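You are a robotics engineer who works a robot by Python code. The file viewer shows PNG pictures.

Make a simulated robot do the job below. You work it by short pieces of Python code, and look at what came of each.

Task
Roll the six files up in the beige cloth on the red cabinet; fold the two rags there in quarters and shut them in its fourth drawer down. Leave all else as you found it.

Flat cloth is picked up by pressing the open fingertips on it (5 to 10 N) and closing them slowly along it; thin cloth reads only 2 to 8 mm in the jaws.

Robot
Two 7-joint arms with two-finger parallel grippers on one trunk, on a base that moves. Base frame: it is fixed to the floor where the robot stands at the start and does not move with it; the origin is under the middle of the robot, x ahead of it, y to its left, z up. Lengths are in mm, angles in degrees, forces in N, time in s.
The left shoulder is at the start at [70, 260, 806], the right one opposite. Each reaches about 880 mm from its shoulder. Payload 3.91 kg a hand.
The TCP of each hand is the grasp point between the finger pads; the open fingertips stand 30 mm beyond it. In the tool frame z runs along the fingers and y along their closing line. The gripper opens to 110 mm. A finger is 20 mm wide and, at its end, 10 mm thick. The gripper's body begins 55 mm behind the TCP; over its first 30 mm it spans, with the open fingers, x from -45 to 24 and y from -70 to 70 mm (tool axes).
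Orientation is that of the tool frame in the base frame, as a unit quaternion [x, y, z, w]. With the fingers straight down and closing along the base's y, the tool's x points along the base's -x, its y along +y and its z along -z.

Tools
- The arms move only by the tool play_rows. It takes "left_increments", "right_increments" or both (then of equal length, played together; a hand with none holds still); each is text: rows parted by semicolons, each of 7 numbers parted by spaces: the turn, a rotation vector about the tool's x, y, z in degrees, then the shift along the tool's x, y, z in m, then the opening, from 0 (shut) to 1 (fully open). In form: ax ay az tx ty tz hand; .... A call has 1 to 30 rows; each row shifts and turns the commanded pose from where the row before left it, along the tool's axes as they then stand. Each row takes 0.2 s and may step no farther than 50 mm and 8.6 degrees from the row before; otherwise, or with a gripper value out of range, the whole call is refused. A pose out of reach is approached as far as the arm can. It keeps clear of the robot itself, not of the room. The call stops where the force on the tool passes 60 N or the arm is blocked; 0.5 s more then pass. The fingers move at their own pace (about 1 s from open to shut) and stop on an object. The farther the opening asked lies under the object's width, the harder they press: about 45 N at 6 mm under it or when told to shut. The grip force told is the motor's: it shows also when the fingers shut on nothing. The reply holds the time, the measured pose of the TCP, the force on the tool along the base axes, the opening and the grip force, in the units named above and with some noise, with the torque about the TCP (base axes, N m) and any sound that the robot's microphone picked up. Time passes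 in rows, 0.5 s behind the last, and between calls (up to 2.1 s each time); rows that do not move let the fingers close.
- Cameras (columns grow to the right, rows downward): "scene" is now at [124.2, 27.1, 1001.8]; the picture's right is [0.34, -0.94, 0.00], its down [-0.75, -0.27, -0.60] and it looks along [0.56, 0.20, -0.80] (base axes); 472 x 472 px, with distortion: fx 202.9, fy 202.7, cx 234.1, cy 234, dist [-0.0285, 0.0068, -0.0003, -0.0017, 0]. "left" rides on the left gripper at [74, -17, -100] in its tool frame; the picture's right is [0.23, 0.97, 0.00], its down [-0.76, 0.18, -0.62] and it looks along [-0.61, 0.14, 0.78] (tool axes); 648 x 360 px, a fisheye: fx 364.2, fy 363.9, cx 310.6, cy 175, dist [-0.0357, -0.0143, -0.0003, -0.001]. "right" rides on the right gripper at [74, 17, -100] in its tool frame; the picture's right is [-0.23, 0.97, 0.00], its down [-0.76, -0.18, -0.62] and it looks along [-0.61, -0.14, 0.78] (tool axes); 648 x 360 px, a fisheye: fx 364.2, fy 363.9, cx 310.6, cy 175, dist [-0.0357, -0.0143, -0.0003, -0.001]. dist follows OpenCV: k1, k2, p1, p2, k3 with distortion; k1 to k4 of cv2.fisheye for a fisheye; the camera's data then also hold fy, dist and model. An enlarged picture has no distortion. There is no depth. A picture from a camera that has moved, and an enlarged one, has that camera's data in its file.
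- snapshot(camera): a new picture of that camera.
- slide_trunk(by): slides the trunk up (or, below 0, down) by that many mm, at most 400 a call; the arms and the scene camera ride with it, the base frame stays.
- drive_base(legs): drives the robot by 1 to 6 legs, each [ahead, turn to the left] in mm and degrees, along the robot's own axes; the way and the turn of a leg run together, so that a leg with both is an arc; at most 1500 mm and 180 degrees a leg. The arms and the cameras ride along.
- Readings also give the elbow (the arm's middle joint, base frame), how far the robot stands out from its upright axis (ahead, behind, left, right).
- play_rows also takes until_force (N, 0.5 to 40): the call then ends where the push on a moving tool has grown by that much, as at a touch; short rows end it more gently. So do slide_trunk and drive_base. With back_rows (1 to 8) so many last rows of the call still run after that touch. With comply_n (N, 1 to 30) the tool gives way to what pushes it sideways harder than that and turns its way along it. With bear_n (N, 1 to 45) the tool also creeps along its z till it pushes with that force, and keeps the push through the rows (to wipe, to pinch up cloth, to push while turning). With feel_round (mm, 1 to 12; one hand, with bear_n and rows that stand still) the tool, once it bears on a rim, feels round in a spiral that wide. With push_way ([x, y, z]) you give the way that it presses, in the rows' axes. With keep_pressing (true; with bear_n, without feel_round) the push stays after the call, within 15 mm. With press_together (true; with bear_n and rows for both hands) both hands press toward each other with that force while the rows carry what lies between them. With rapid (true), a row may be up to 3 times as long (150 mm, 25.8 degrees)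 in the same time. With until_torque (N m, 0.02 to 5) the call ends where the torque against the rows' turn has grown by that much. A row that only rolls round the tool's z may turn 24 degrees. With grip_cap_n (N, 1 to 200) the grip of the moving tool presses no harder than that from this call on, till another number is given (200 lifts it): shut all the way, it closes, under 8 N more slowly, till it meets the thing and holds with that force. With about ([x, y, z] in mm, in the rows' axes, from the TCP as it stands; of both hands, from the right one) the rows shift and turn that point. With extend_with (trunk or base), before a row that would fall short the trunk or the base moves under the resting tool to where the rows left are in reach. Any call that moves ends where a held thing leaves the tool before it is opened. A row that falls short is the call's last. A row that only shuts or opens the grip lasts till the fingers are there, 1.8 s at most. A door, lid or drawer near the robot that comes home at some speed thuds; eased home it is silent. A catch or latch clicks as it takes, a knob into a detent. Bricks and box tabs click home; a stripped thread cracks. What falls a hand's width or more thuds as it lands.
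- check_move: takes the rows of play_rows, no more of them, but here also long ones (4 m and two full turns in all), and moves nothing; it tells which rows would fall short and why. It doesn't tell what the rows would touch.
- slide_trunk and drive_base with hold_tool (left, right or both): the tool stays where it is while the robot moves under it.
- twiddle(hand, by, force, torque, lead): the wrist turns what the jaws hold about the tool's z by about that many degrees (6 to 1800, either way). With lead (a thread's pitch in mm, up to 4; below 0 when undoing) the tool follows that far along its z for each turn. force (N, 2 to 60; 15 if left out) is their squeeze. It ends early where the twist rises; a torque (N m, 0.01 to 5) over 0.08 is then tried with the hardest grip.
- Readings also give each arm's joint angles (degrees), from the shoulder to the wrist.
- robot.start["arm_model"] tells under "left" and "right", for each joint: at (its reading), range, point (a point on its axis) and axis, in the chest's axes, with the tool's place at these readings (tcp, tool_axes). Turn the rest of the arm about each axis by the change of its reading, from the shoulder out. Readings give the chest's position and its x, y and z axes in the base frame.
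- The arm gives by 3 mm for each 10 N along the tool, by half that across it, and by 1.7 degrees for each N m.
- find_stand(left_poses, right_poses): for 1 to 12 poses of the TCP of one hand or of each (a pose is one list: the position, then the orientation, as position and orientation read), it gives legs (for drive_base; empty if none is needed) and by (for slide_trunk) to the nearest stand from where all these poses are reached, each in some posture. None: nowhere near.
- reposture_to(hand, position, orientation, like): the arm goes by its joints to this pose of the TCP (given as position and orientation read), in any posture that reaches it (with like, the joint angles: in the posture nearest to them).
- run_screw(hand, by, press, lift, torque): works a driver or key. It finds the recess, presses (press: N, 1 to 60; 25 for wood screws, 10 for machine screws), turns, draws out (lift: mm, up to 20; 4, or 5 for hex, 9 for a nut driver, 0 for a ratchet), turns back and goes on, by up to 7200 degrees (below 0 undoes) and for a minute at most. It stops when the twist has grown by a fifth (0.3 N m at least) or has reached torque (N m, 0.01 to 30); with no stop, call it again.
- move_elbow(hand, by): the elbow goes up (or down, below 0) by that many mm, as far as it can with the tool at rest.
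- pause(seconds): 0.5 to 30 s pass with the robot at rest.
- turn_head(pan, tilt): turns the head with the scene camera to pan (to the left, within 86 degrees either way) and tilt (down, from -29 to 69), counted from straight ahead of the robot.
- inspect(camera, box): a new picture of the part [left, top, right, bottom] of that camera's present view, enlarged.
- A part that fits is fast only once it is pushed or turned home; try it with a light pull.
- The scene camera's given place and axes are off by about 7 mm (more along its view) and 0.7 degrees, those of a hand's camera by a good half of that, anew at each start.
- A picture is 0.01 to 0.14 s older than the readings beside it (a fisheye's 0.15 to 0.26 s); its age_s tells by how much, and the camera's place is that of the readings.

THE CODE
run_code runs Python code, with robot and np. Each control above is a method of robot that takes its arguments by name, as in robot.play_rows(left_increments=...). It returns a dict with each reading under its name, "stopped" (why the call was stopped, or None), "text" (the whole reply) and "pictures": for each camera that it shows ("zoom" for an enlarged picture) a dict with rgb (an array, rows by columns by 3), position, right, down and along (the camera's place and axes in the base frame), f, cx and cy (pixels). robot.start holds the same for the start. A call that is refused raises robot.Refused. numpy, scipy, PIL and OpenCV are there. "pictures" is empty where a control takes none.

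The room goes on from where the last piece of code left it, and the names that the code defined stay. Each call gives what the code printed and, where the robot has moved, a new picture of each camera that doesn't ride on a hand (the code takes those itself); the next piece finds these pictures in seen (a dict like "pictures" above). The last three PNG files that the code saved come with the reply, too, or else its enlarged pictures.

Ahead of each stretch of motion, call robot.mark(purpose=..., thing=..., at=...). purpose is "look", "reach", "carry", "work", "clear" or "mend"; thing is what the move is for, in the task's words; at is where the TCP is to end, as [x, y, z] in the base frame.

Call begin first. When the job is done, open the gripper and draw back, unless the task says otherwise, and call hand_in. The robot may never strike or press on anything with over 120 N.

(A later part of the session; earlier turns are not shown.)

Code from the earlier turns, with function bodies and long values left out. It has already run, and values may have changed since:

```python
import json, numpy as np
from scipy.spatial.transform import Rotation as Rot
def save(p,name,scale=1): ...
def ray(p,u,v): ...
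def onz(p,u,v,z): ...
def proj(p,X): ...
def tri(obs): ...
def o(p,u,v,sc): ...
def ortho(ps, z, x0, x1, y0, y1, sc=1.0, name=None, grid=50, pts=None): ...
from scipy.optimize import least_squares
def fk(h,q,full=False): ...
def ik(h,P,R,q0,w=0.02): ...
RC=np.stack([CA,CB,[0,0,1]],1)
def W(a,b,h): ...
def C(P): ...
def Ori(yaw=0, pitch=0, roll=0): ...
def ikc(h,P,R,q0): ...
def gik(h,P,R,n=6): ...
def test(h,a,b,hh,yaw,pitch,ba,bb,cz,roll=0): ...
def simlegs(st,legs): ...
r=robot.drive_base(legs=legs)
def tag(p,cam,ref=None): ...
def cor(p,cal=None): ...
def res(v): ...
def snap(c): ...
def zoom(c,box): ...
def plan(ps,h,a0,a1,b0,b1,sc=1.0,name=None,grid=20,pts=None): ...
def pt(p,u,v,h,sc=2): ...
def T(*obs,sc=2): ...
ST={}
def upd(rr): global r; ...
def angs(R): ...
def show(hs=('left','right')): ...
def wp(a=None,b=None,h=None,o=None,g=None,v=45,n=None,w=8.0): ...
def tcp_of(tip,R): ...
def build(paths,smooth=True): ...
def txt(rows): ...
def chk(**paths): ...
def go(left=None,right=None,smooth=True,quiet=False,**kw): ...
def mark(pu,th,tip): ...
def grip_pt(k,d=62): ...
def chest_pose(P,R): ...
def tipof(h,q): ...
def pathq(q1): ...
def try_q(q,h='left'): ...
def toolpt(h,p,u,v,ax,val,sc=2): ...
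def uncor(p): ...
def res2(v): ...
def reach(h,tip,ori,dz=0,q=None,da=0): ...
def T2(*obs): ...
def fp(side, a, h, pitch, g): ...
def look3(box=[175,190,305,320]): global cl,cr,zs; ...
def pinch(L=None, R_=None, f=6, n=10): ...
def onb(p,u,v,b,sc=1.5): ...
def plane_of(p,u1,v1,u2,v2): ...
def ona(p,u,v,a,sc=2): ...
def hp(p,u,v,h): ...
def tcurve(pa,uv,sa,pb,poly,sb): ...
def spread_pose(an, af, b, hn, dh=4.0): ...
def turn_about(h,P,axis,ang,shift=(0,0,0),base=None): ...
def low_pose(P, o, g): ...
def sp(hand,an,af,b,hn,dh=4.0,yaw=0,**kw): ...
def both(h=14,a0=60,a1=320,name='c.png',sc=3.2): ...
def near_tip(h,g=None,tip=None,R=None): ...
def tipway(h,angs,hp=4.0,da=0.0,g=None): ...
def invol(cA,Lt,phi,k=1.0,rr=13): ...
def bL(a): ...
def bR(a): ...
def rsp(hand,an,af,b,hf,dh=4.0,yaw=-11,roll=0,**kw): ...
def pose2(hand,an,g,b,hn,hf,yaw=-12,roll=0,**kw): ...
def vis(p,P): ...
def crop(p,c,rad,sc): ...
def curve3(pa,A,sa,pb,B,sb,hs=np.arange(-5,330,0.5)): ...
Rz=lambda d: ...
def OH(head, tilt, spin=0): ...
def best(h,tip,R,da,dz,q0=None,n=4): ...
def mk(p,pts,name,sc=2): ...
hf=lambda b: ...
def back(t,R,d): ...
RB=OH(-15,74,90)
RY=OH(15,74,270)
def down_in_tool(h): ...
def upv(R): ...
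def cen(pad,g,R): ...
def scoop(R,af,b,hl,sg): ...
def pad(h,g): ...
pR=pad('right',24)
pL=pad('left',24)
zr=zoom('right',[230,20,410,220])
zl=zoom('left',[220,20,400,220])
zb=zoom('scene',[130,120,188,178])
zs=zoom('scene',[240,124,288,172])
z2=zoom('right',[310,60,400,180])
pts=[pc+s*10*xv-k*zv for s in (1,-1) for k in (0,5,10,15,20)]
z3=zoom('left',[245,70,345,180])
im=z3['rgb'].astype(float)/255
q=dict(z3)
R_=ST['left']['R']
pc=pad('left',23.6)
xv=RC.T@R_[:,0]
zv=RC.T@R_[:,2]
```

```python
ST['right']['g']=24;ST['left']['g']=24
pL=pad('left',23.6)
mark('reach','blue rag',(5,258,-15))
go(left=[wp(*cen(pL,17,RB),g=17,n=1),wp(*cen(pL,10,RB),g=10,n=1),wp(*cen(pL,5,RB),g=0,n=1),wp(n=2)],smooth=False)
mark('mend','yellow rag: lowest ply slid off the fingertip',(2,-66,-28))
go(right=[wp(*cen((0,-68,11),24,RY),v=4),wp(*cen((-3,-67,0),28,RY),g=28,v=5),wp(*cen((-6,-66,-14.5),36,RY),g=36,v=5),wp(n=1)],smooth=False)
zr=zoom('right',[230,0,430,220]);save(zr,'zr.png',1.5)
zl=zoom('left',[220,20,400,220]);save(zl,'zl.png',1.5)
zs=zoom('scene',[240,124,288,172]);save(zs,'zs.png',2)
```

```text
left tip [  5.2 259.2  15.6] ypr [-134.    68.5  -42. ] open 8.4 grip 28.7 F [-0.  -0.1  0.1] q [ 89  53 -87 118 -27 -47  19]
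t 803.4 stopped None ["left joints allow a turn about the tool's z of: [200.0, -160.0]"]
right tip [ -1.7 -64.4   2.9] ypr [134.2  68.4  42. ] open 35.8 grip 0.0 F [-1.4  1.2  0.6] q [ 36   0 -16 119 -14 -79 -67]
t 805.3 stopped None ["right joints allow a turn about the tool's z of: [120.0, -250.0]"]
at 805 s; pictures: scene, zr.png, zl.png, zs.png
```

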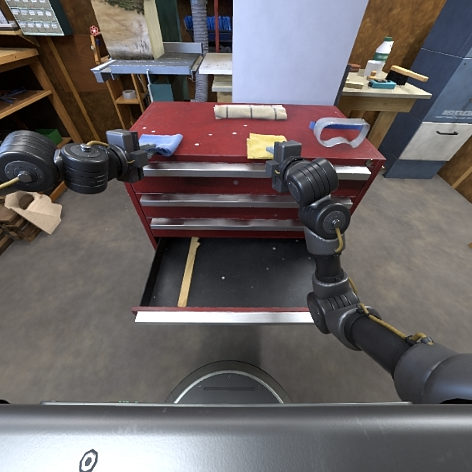

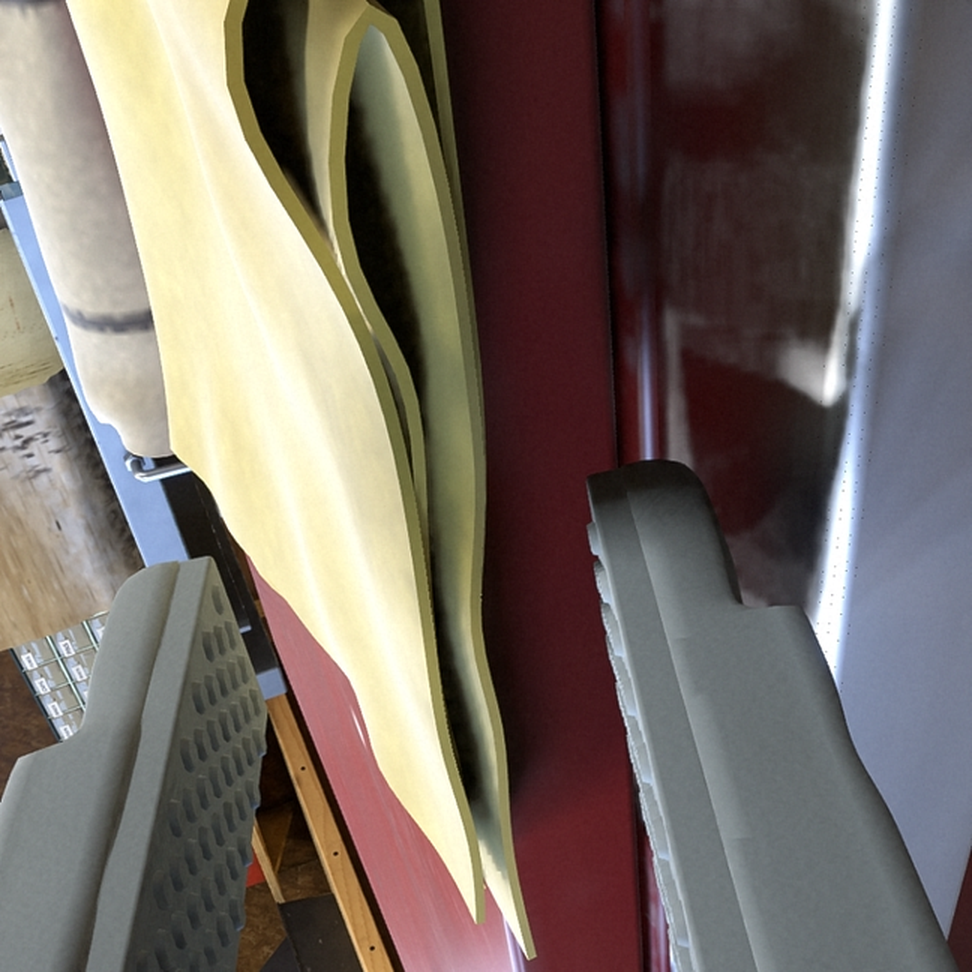

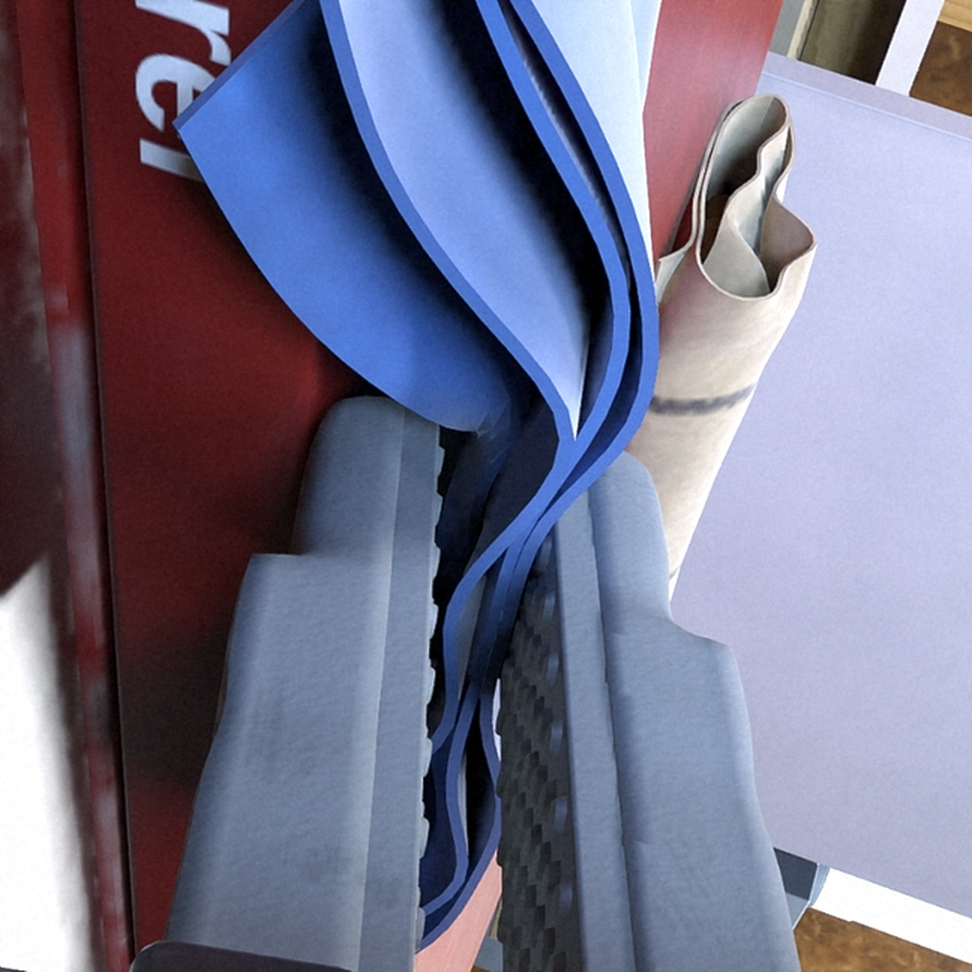

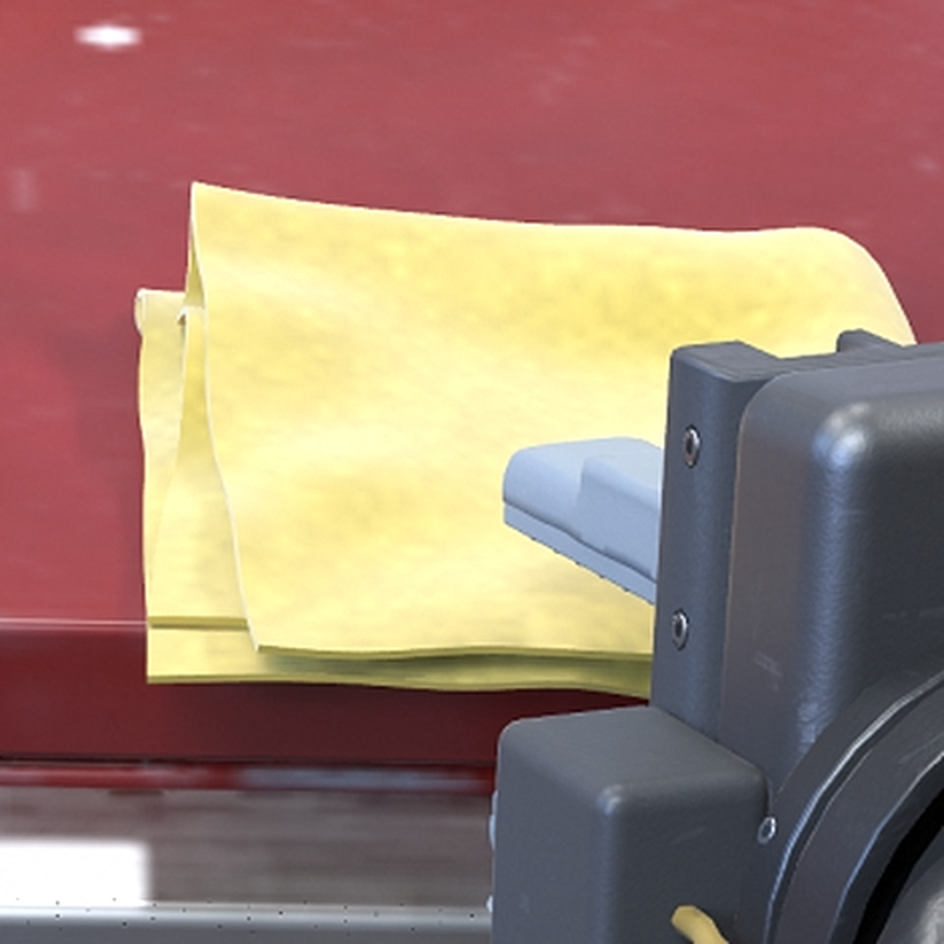

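```python
print('ply2 corner',T2((zr,535,958,1.5),(zs,148,680,2)),'top corner',T2((zr,483,920,1.5),(zs,257,648,2)))
_=curve3(zs,[(250,682),(350,684),(450,690),(550,688),(640,695)],2,zr,[(535,958),(512,850),(500,720),(480,620),(483,500),(478,380),(460,260),(440,170),(415,70),(375,10)],1.5,hs=np.arange(-25,15,0.25))
z2=zoom('right',[290,0,400,130])
im=z2['rgb'].astype(float)/255;q=dict(z2);q['rgb']=(np.clip(im*1.1,0,1)**0.65*255).astype(np.uint8);save(q,'zr2.png',1.5)
print(C(z2['position']))
for u,v in ((437,0),(448,100),(460,200)): print([ona(zr,u,v,a,1.5) for a in (-15,-8,0)])
pl=snap('left');save(pl,'l.png',1.5)
```

```text
ply2 corner ([-10.7, -3.2, -1.8], [1.0, 1.0]) top corner ([-11.8, -18.3, 4.2], [0.9, 0.9])
(250, 682) [[-6.0, -18.0, -3.0]]
(350, 684) [[-4.0, -33.0, -4.0]]
(450, 690) [[-5.0, -48.0, -4.0]]
(550, 688) [[-0.0, -63.0, -6.0]]
(640, 695) [[4.0, -77.0, -9.0]]
[-102.3 -165.8   21. ]
[array([ -15. , -125.3,   -4.5]), array([  -8. , -122. ,   -6.6]), array([   0. , -118.3,   -8.9])]
[array([ -15. , -119. ,   -4.4]), array([  -8. , -115.3,   -6.5]), array([   0. , -111. ,   -8.8])]
[array([ -15. , -112. ,   -4.4]), array([  -8. , -107.7,   -6.4]), array([   0. , -102.7,   -8.7])]
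at 805 s; pictures: zr2.png, l.png
```

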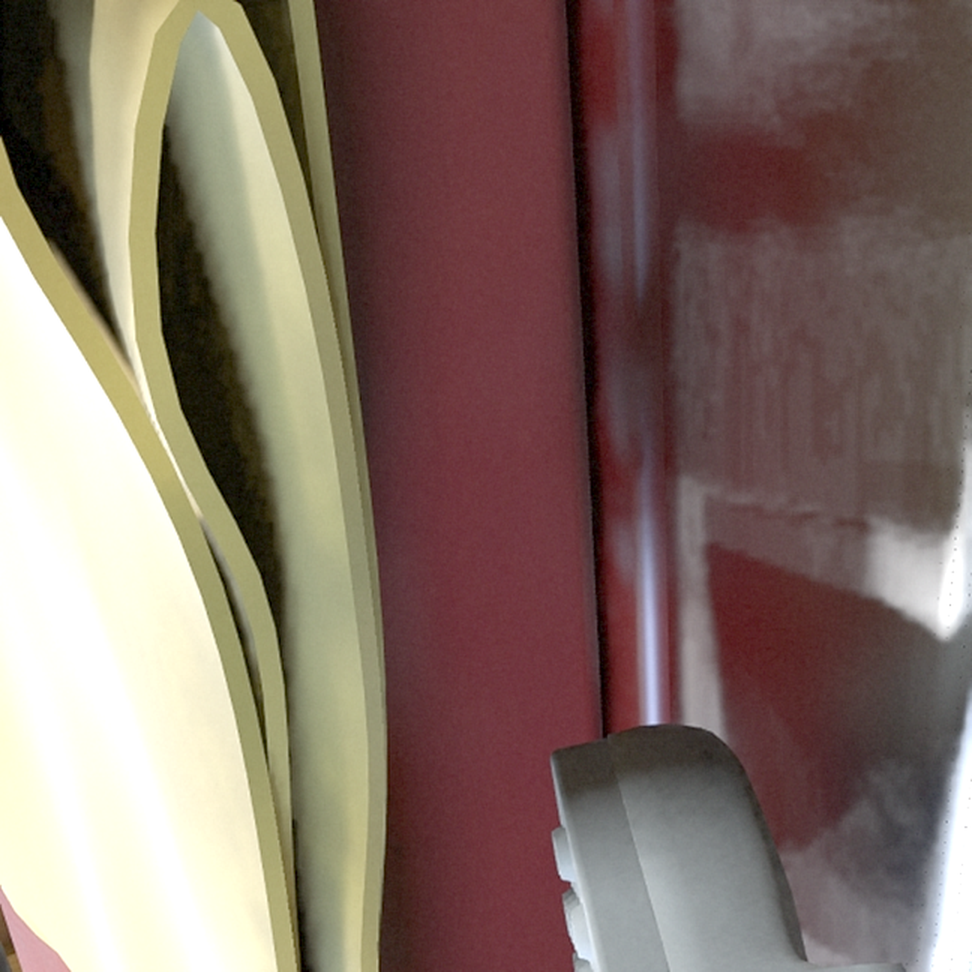

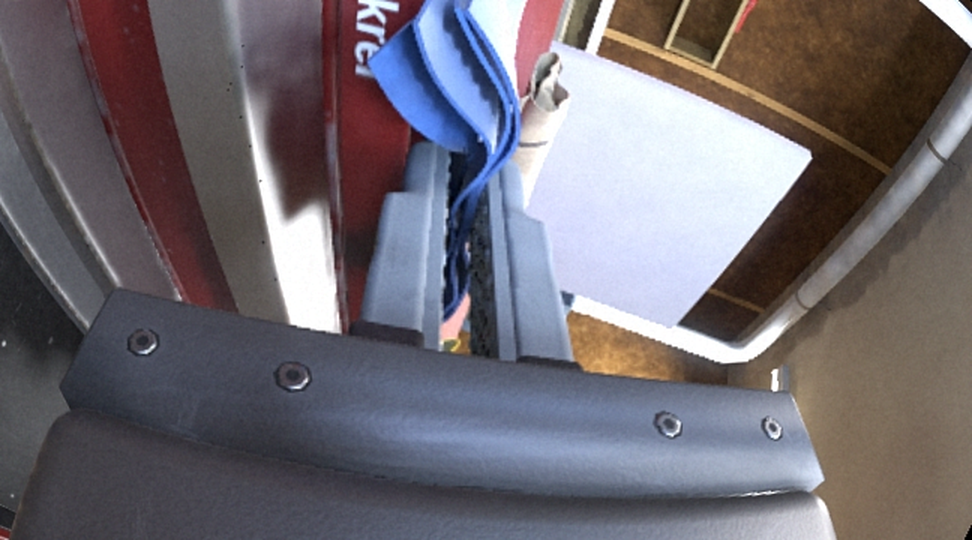

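```python
RY2=OH(6,78,270)
ST['right']['g']=36
mark('reach','yellow rag',(4,-72,-30))
go(right=[wp(*cen((-1,-72,-10),30,RY2),o=RY2,g=30,v=4,w=3)],smooth=False,quiet=True)
go(right=[wp(*cen((8,-72,-10),30,RY2),v=1.5)],smooth=False,until_force=2.5)
pR=pad('right',r['right_opening']);print('pad',pR)
zr=zoom('right',[230,0,430,220]);save(zr,'zr.png',1.5)
```

```text
right tip [ 10.3 -70.5   4.6] ypr [117.9  76.7  27.2] open 29.8 grip 0.0 F [-1.5  1.4  0.3] q [ 64  28 -71 116  17 -80 -35]
t 808.0 stopped None ["right joints allow a turn about the tool's z of: [220.0, -280.0]"]
pad [  7.3 -70.8 -10. ]
at 808 s; pictures: scene, zr.png
```

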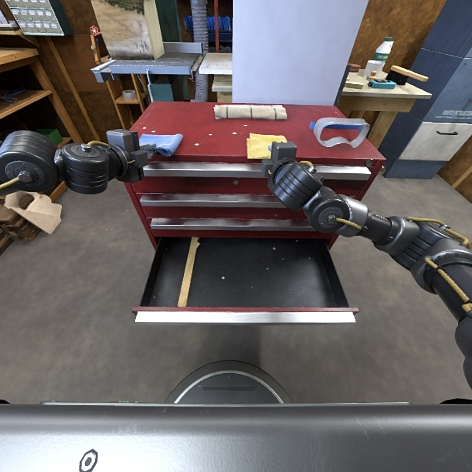

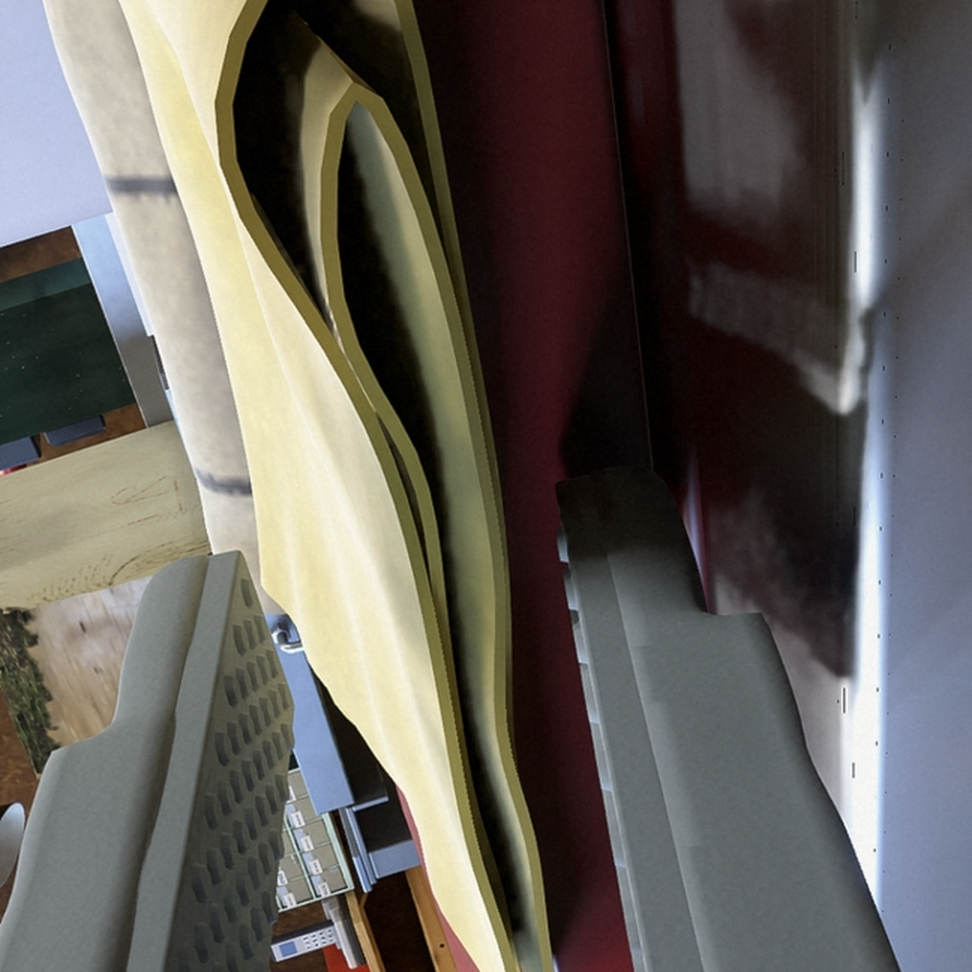

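```python
ST['right']['g']=30
go(right=[wp(*cen((7.8,-71,-6),20,RY2),o=RY2,g=20,n=1),wp(*cen((7.8,-71,-3),12,RY2),g=12,n=1),wp(*cen((7.8,-71,-1.5),5,RY2),g=0,n=1),wp(n=3)],smooth=False)
show()
zr=zoom('right',[230,0,430,220]);save(zr,'zr.png',1.5)
zl=zoom('left',[250,70,370,200]);im=zl['rgb'].astype(float)/255;q=dict(zl);q['rgb']=(np.clip(im*1.2,0,1)**0.55*255).astype(np.uint8);save(q,'zl.png',1.5)
zb=zoom('scene',[130,120,188,178]);save(zb,'zb.png',2)
```

```text
right tip [  8.5 -71.2   4.4] ypr [117.5  76.7  26.9] open 4.2 grip 45.5 F [-2.5  1.9  4.1] q [ 65  28 -72 116  18 -80 -35]
t 809.3 stopped None ["right joints allow a turn about the tool's z of: [230.0, -280.0]"]
left tip [  4.9 258.9  15.5] ypr [-134.3   68.5  -42.2] open 8.4 grip 29.1 F [0.2 0.1 0.2] q [ 89  53 -87 118 -27 -47  19]
right tip [  8.5 -71.2   4.4] ypr [117.5  76.7  26.9] open 4.2 grip 45.5 F [-2.5  1.9  4.1] q [ 65  28 -72 116  18 -80 -35]
t 809.3 stopped None ["right joints allow a turn about the tool's z of: [230.0, -280.0]"]
at 809 s; pictures: scene, zr.png, zl.png, zb.png
```

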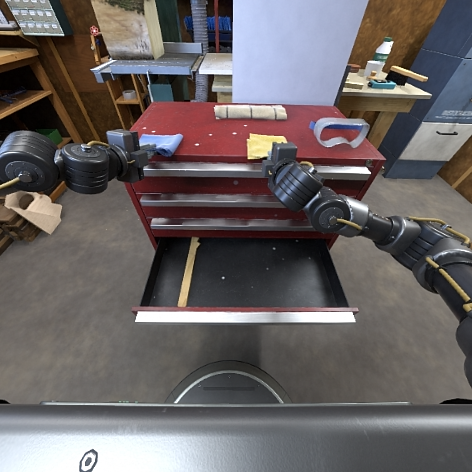

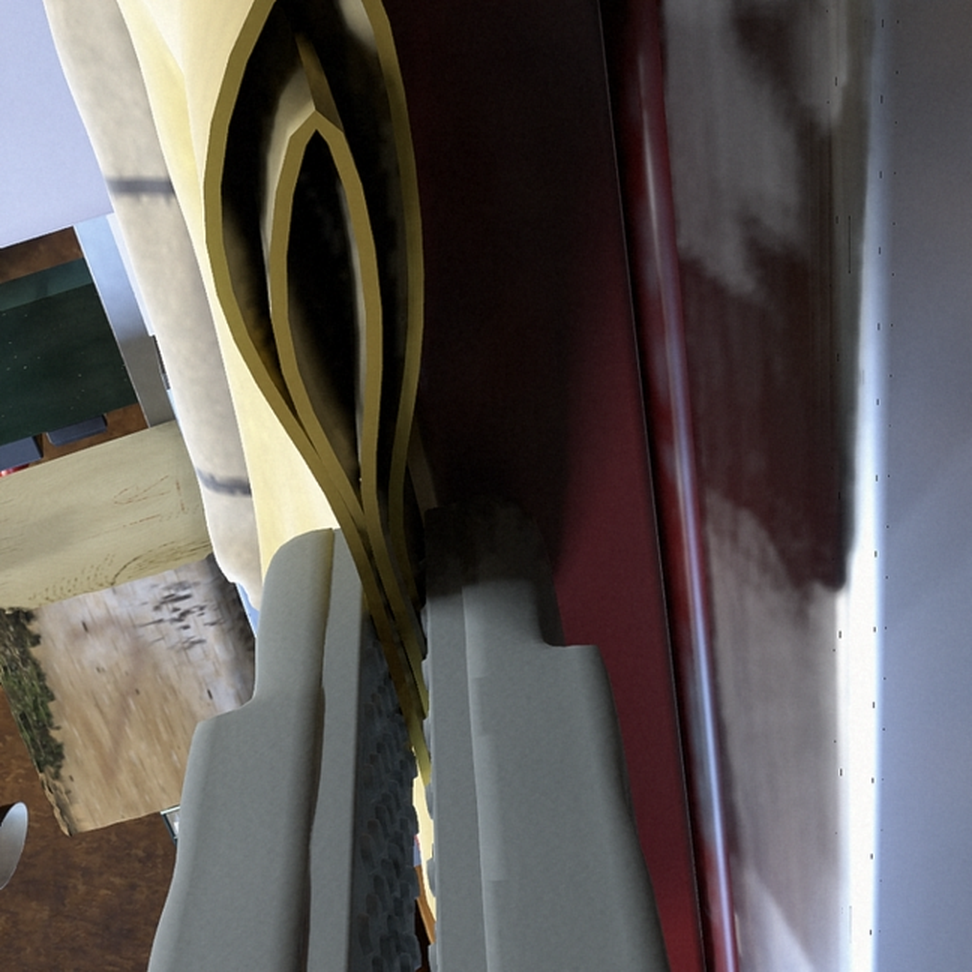

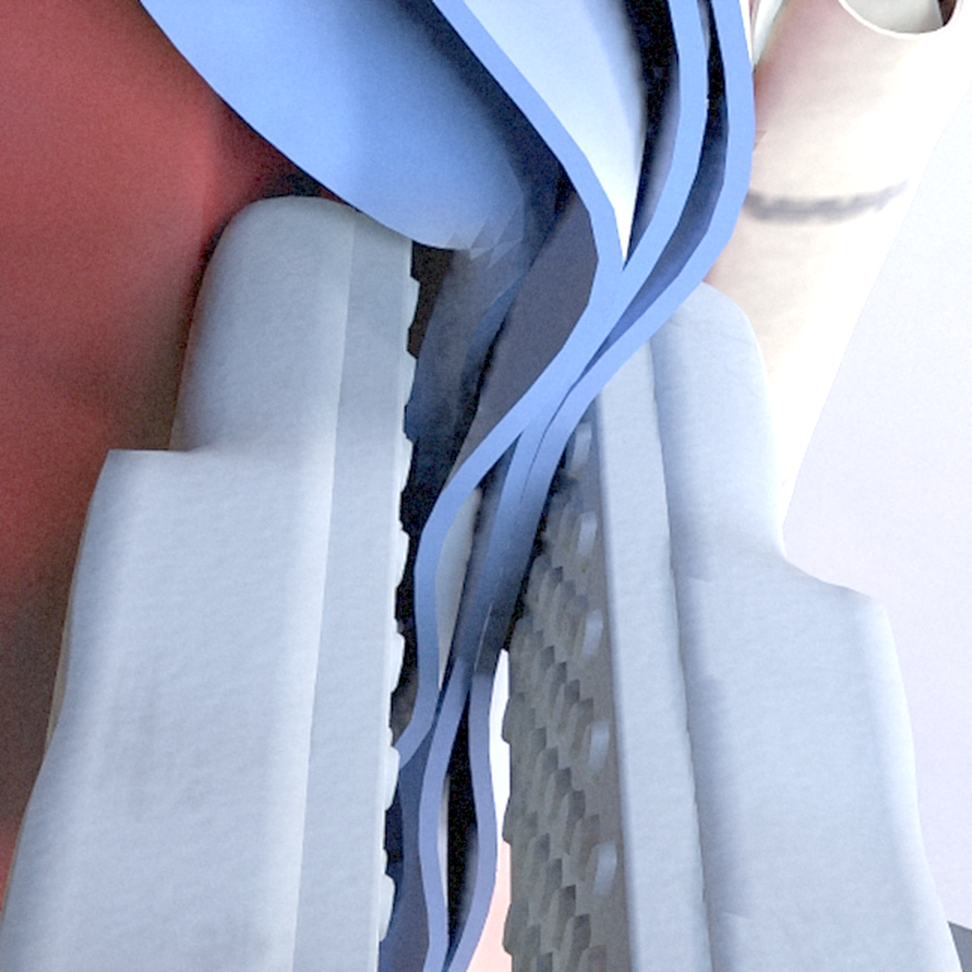

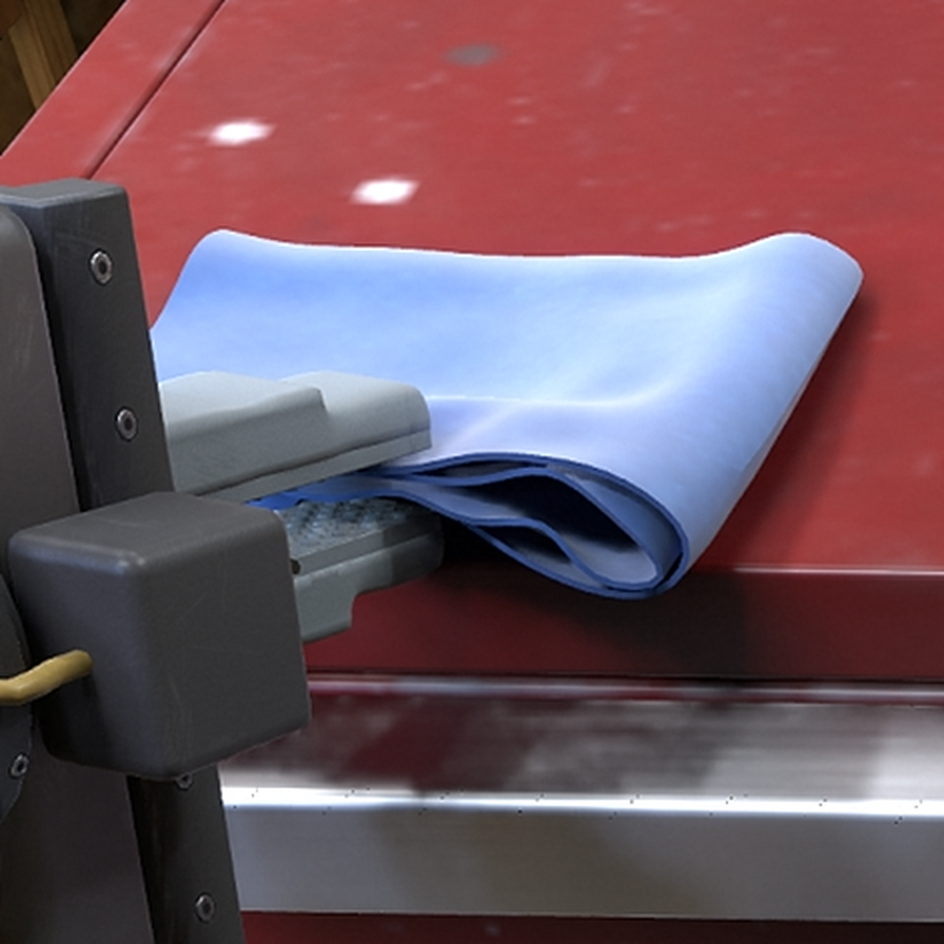

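```python
ST['right']['g']=0;ST['left']['g']=0
mark('carry','both folded rags into the fourth drawer',(-175,-175,-445))
RY3=OH(10,68,270);RB3=OH(-18,66,90)
go(right=[wp(4,-71,18,v=8),wp(-16,-73,62,o=RY3,v=15,w=4)],left=[wp(1,259,28,v=8),wp(-20,261,68,o=RB3,v=15,w=4)])
pr=snap('right');save(pr,'r.png',1.5);pl=snap('left');save(pl,'l.png',1.5)
zs=zoom('scene',[120,90,310,200]);save(zs,'zs.png',2)
```

```text
left tip [-19.9 260.6  68.3] ypr [-128.9   60.   -35. ] open 4.8 grip 13.2 F [0.2 0.1 0.1] q [103  52 -84 119 -53 -33  38]
right tip [-15.1 -73.4  58.7] ypr [113.9  65.7  22. ] open 4.0 grip 45.6 F [-1.4  1.1  0.3] q [ 50   5 -30 120  14 -98 -77]
t 811.0 stopped None ["left joints allow a turn about the tool's z of: [210.0, -130.0]", "right joints allow a turn about the tool's z of: [270.0, -110.0]"]
at 811 s; pictures: scene, r.png, l.png, zs.png
```

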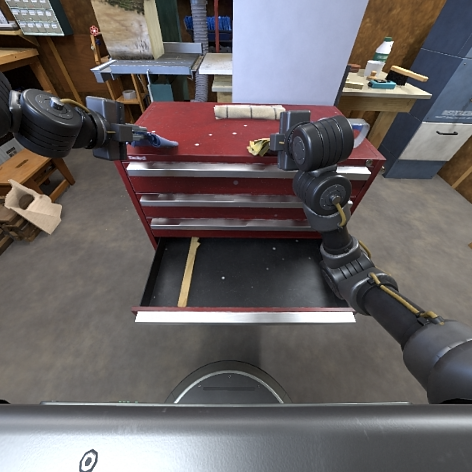

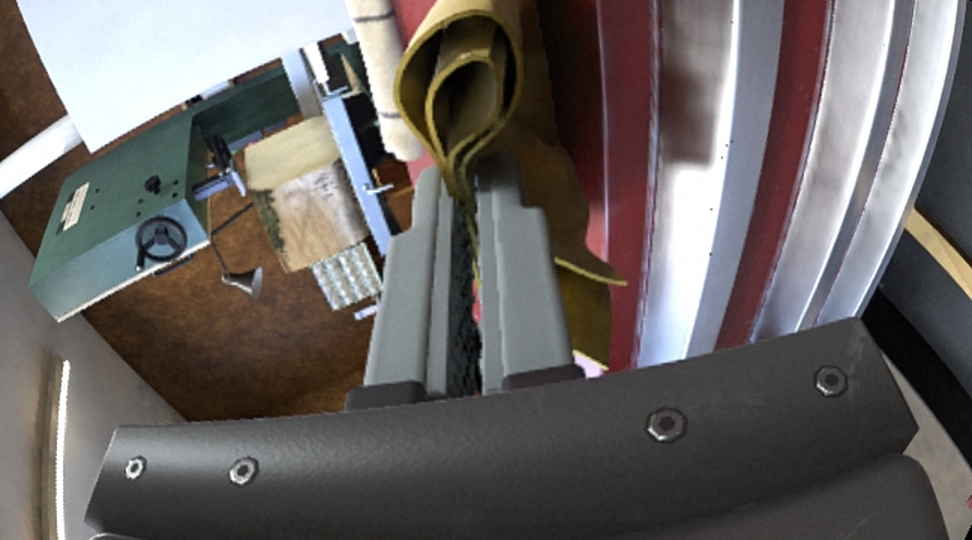

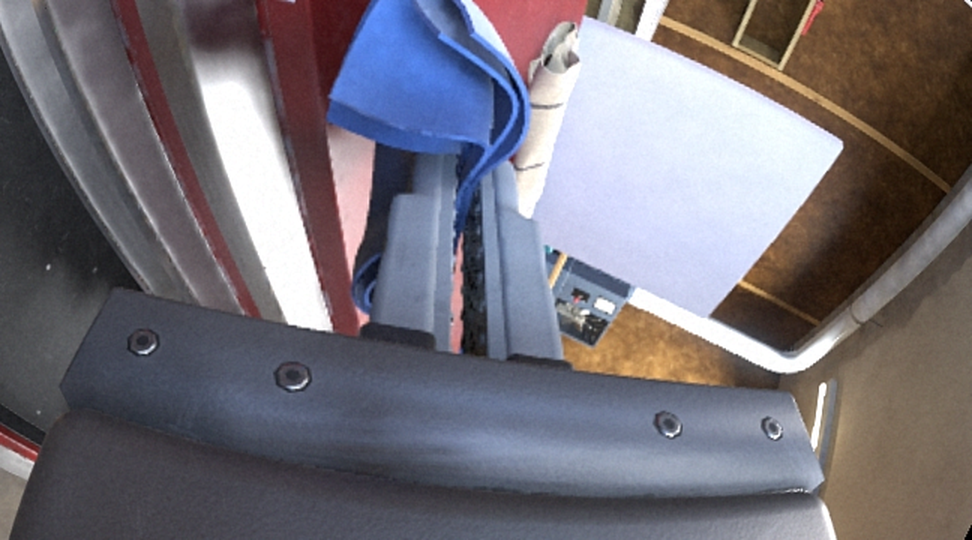

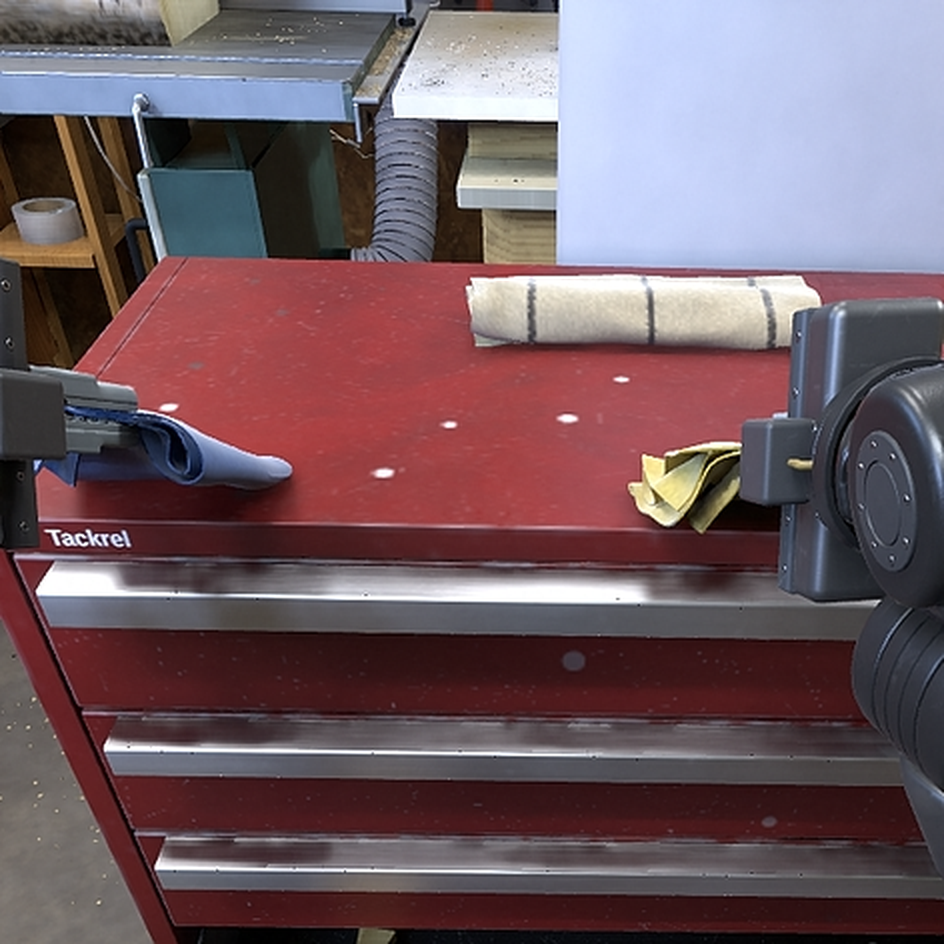

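```python
zl=zoom('left',[200,0,400,230]);im=zl['rgb'].astype(float)/255;q=dict(zl);q['rgb']=(np.clip(im*1.1,0,1)**0.65*255).astype(np.uint8);save(q,'zl.png',1.5)
zb=zoom('scene',[120,112,184,166]);im=zb['rgb'].astype(float)/255;q=dict(zb);q['rgb']=(np.clip(im*1.1,0,1)**0.7*255).astype(np.uint8);save(q,'zb.png',2)
zs=zoom('scene',[240,124,288,172]);save(zs,'zs.png',2)
```

```text
at 811 s; pictures: zl.png, zb.png, zs.png
```

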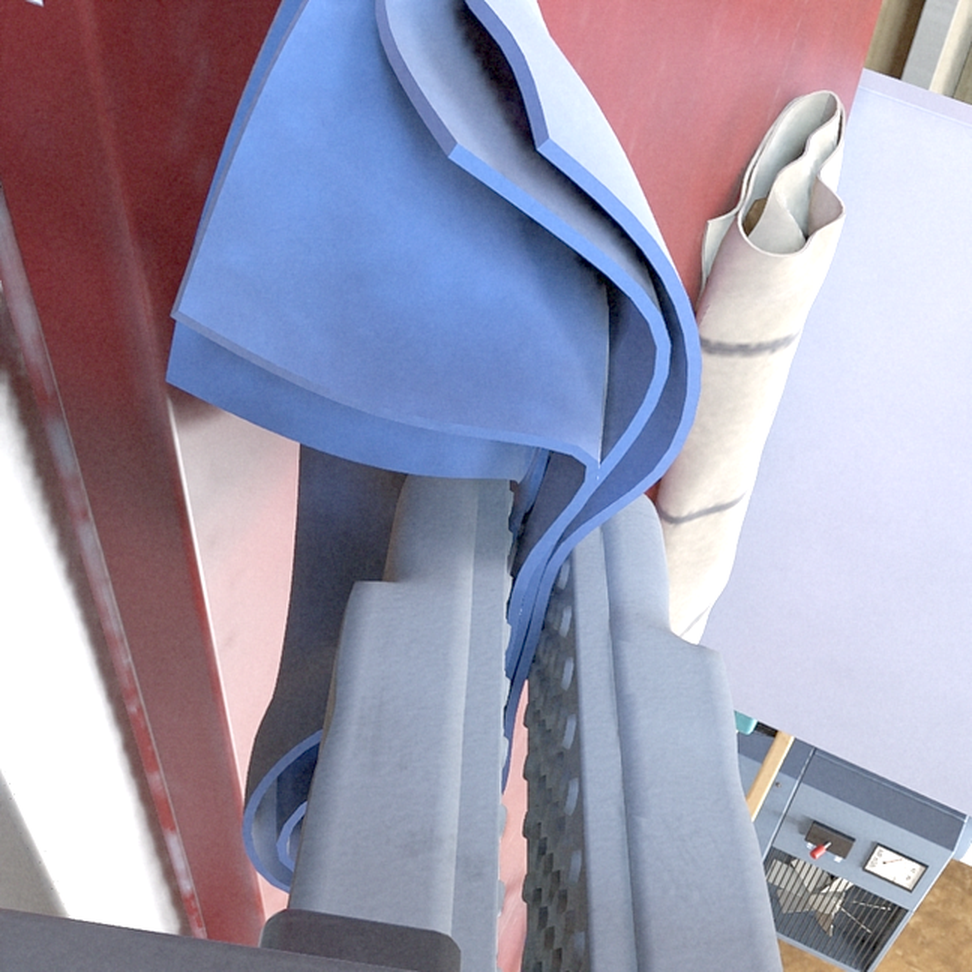

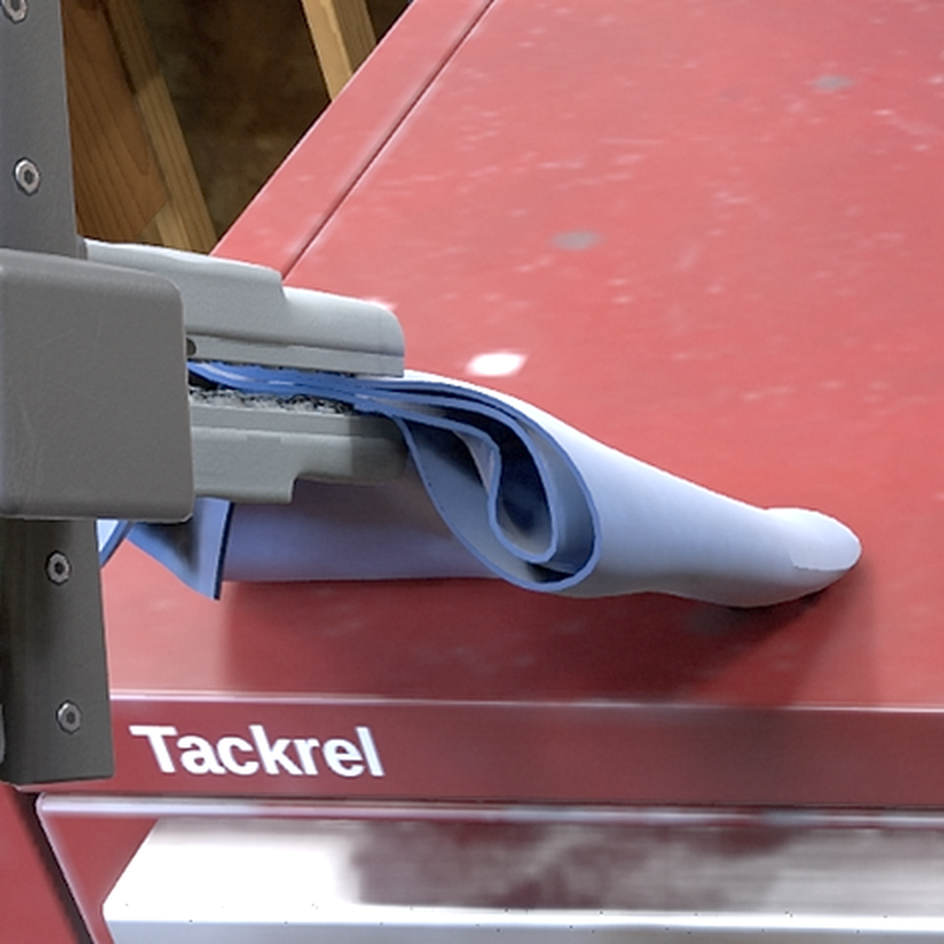

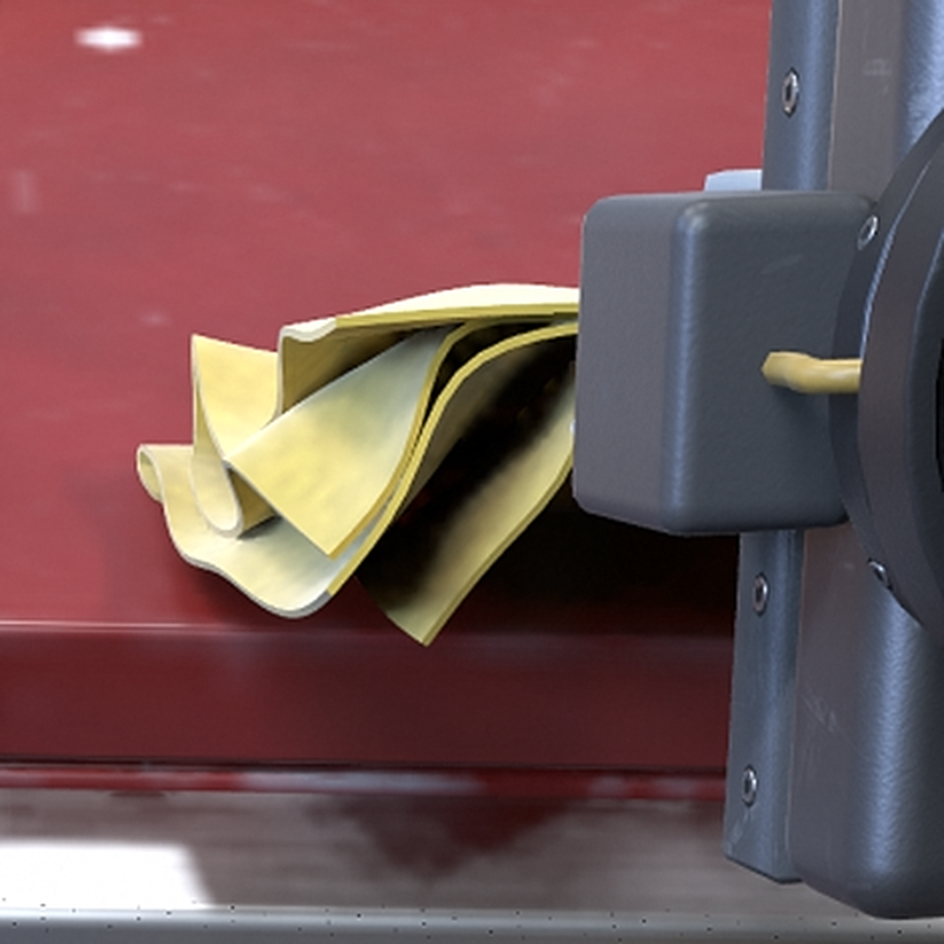

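```python
HF=-460
RYL=OH(96,42,270);RBL=OH(-95,42,90)
pathR=[wp(-45,-78,102,o=OH(20,58,270),v=25),wp(-135,-88,45,o=OH(45,48,270),v=35),wp(-190,-85,-140,o=OH(75,42,270),v=40),wp(-203,-75,HF+150,o=RYL,v=35)]
pathL=[wp(-48,262,106,o=OH(-28,57,90),v=25),wp(-135,240,50,o=OH(-52,48,90),v=35),wp(-170,190,-100,o=OH(-78,43,90),v=40),wp(-172,150,-200,o=OH(-90,42,90),v=35)]
chk(right=pathR+[wp(-195,-95,HF+90),wp(-135,-175,HF+15)],left=pathL+[wp(),wp()])
chk(left=pathL+[wp(-165,20,HF+110,o=RBL),wp(-212,110,HF+15)])
pr=snap('right')
print('Y ply1 corner',T2((pr,626,283,1.5),(zs,428,645,2)))
```

```text
{'right': 22, 'left': 22}
right hand would fall short: row 3, 4, 5, 6, 7, 9, 13, 14, 15, 16, 17, 18, 19, 20, 21, 22 (row 3: joint 6 at its end (1 is at the shoulder); short by 6.0 mm and 2.0 degrees; another posture of the arm reaches the last pose; with extend_with the robot looks for a place from which the rows are in reach)
{'left': 23}
every row is in reach
Y ply1 corner ([-41.0, -38.4, 23.7], [1.0, 1.0])
at 811 s; pictures: scene
```

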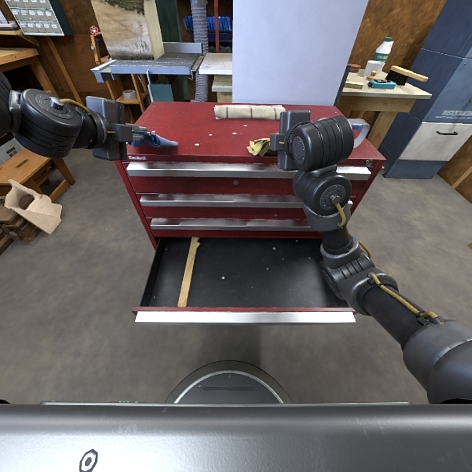

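```python
print(C(r['right_elbow']))
tail=[wp(-203,-75,HF+150,o=RYL,v=35),wp(-195,-95,HF+90),wp(-135,-175,HF+15)]
cands={
'A':[wp(-45,-78,100,o=OH(28,70,270),v=25),wp(-130,-88,45,o=OH(55,66,270),v=35),wp(-190,-85,-140,o=OH(80,52,270),v=40)],
'B':[wp(-45,-78,100,o=OH(30,76,270),v=25),wp(-130,-88,30,o=OH(65,76,270),v=35),wp(-190,-85,-140,o=OH(85,58,270),v=40)],
'C':[wp(-45,-78,95,o=OH(12,72,270),v=25),wp(-130,-88,0,o=OH(35,70,270),v=35),wp(-190,-85,-160,o=OH(65,55,270),v=40)],
}
for k,v in cands.items():
    print(k);chk(right=v+tail)
```

```text
[-290.5 -244.7 -124.8]
A
{'right': 22}
right hand would fall short: row 5, 6, 7, 8, 9, 10, 11, 12, 16, 17, 18, 19, 20, 21, 22 (row 5: joint 6 at its end (1 is at the shoulder); short by 24.0 mm and 7.0 degrees; another posture of the arm reaches the last pose; with extend_with the robot looks for a place from which the rows are in reach)
B
{'right': 23}
right hand would fall short: row 5, 6, 7, 8, 9, 10, 11, 12, 13, 16, 17, 18, 19, 20, 21, 22, 23 (row 5: joint 6 at its end (1 is at the shoulder); short by 17.0 mm and 6.0 degrees; another posture of the arm reaches the last pose; with extend_with the robot looks for a place from which the rows are in reach)
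C
{'right': 21}
right hand would fall short: row 8, 9, 10, 11, 12, 13, 14, 15, 16, 17, 18, 19, 20, 21 (row 8: joint 5, 6 at its end (1 is at the shoulder); short by 26.0 mm and 6.0 degrees; another posture of the arm reaches the last pose; with extend_with the robot looks for a place from which the rows are in reach)
at 811 s; pictures: scene
```

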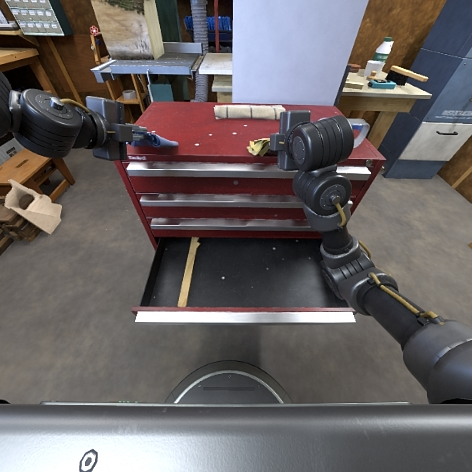

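```python
Rc=np.array(r['chest axes']).T;ch=np.array(r['chest position'])
q=np.array(r['right_joint angles'],float);P0,R0=fk('right',q)
for hz in range(-100,400,50):
    def f_(x):
        p_,r_,pts=fk('right',x,True);e=C(Rc@pts[3]+ch)
        return np.concatenate([p_-P0,np.degrees(Rot.from_matrix(r_@R0.T).as_rotvec())*3,[0.3*(e[2]-hz)]])
    z=least_squares(f_,q);q=z.x;pts=fk('right',q,True)[2]
    print(hz,np.round(q),C(Rc@pts[3]+ch).round(),round(np.linalg.norm(z.fun),1))
```

```text
-100 [ 55.  10. -41. 119.  34. -99. -84.] [-276. -276. -100.] 0.0
-50 [  64.   16.  -58.  118.   60. -101.  -93.] [-255. -308.  -50.] 0.0
0 [  73.   19.  -72.  117.   79. -103.  -98.] [-241. -323.    0.] 0.0
50 [  82.   20.  -85.  116.   95. -107. -101.] [-232. -328.   50.] 0.0
100 [  91.   19.  -99.  114.  109. -110. -102.] [-228. -325.  100.] 0.0
150 [ 100.   17. -112.  113.  121. -114. -101.] [-228. -312.  150.] 0.0
200 [ 108.   13. -127.  112.  134. -118.  -98.] [-234. -287.  200.] 0.0
250 [ 117.    5. -144.  111.  148. -123.  -92.] [-248. -241.  250.] 0.0
300 [ 125.  -13. -172.  109.  170. -128.  -79.] [-281. -137.  287.] 4.2
350 [ 126.  -13. -172.  109.  171. -130.  -79.] [-283. -138.  291.] 18.5
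at 811 s; pictures: none, as the robot has not moved
```

```python
def follow(h,path,q=None,dz=0,verbose=True):
    rows,cur=build({h:path});q=np.array(r[h+'_joint angles'] if q is None else q,float)
    R=ST[h]['R'].copy();P=tcp_of(ST[h]['tip'],R)
    for i,w_ in enumerate(rows[h]):
        P=P+R@np.array(w_[3:6])*1000;R=R@Rot.from_rotvec(np.radians(w_[:3])).as_matrix()
        Pc,Rr_=chest_pose(P-[0,0,dz],R);q,e=ik(h,Pc,Rr_,q,w=0.02)
        if verbose and (i%2==1 or i==len(rows[h])-1): print(i+1,np.round(q),round(e),C(Rc@fk(h,q,True)[2][3]+ch).round())
    return q
def swing(h,q,hs):
    P0,R0=fk(h,q)
    for hz in hs:
        def f_(x):
            p_,r_,pts=fk(h,x,True);e=C(Rc@pts[3]+ch)
            return np.concatenate([p_-P0,np.degrees(Rot.from_matrix(r_@R0.T).as_rotvec())*3,[0.3*(e[2]-hz)]])
        z=least_squares(f_,q);q=z.x;print('  ',hz,np.round(q),C(Rc@fk(h,q,True)[2][3]+ch).round())
seg1=[wp(-55,-78,62,o=OH(20,80,270),v=20),wp(-110,-84,20,o=OH(35,86,270),v=25),wp(-150,-88,-70,o=OH(50,84,270),v=35)]
q=follow('right',seg1);swing('right',q,range(-200,250,75))
for k,mid in {'a':[wp(-185,-88,-170,o=OH(78,72,270))],'b':[wp(-175,-88,-140,o=OH(85,80,270))],'c':[wp(-185,-88,-170,o=OH(70,62,270))]}.items():
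    print(k);chk(right=seg1+mid+tail)
```

```text
2 [ 39.  -3. -21. 128.  20. -90. -98.] 0 [-335. -198. -174.]
4 [  34.  -22.   -9.  134.   55.  -92. -158.] 0 [-376.  -84. -171.]
6 [  34.   -9.  -17.  140.   83. -104. -171.] 12 [-365. -162. -193.]
8 [  28.   -4.  -17.  142.   83. -114. -171.] 33 [-392. -193. -218.]
9 [  25.   -3.  -19.  143.   83. -114. -171.] 46 [-412. -203. -231.]
   -200 [  33.   13.  -40.  145.  108. -109. -170.] [-372. -299. -200.]
   -125 [  49.   25.  -64.  147.  138. -103. -173.] [-317. -361. -125.]
   -50 [  64.   27.  -84.  148.  164.  -99. -181.] [-277. -376.  -50.]
   25 [  79.   27. -100.  148.  190.  -99. -191.] [-250. -372.   25.]
   100 [  92.   23. -117.  147.  215. -101. -199.] [-236. -353.  100.]
   175 [ 105.   15. -136.  146.  240. -106. -203.] [-231. -306.  175.]
a
{'right': 23}
right hand would fall short: row 6, 7, 8, 9, 10, 11, 12, 13, 15, 16, 17, 18, 19, 20, 21, 22, 23 (row 6: joint 5, 7 at its end (1 is at the shoulder); short by 23.0 mm and 6.0 degrees; another posture of the arm reaches the last pose; with extend_with the robot looks for a place from which the rows are in reach)
b
{'right': 24}
right hand would fall short: row 6, 7, 8, 9, 10, 11, 12, 13, 14, 18, 19, 21, 22, 23, 24 (row 6: joint 5, 7 at its end (1 is at the shoulder); short by 23.0 mm and 6.0 degrees; another posture of the arm reaches the last pose; with extend_with the robot looks for a place from which the rows are in reach)
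c
{'right': 23}
right hand would fall short: row 6, 7, 8, 9, 12, 13, 14, 15, 16, 17, 18, 19, 20, 21, 22, 23 (row 6: joint 5, 7 at its end (1 is at the shoulder); short by 23.0 mm and 6.0 degrees; another posture of the arm reaches the last pose; with extend_with the robot looks for a place from which the rows are in reach)
at 811 s; pictures: scene
```

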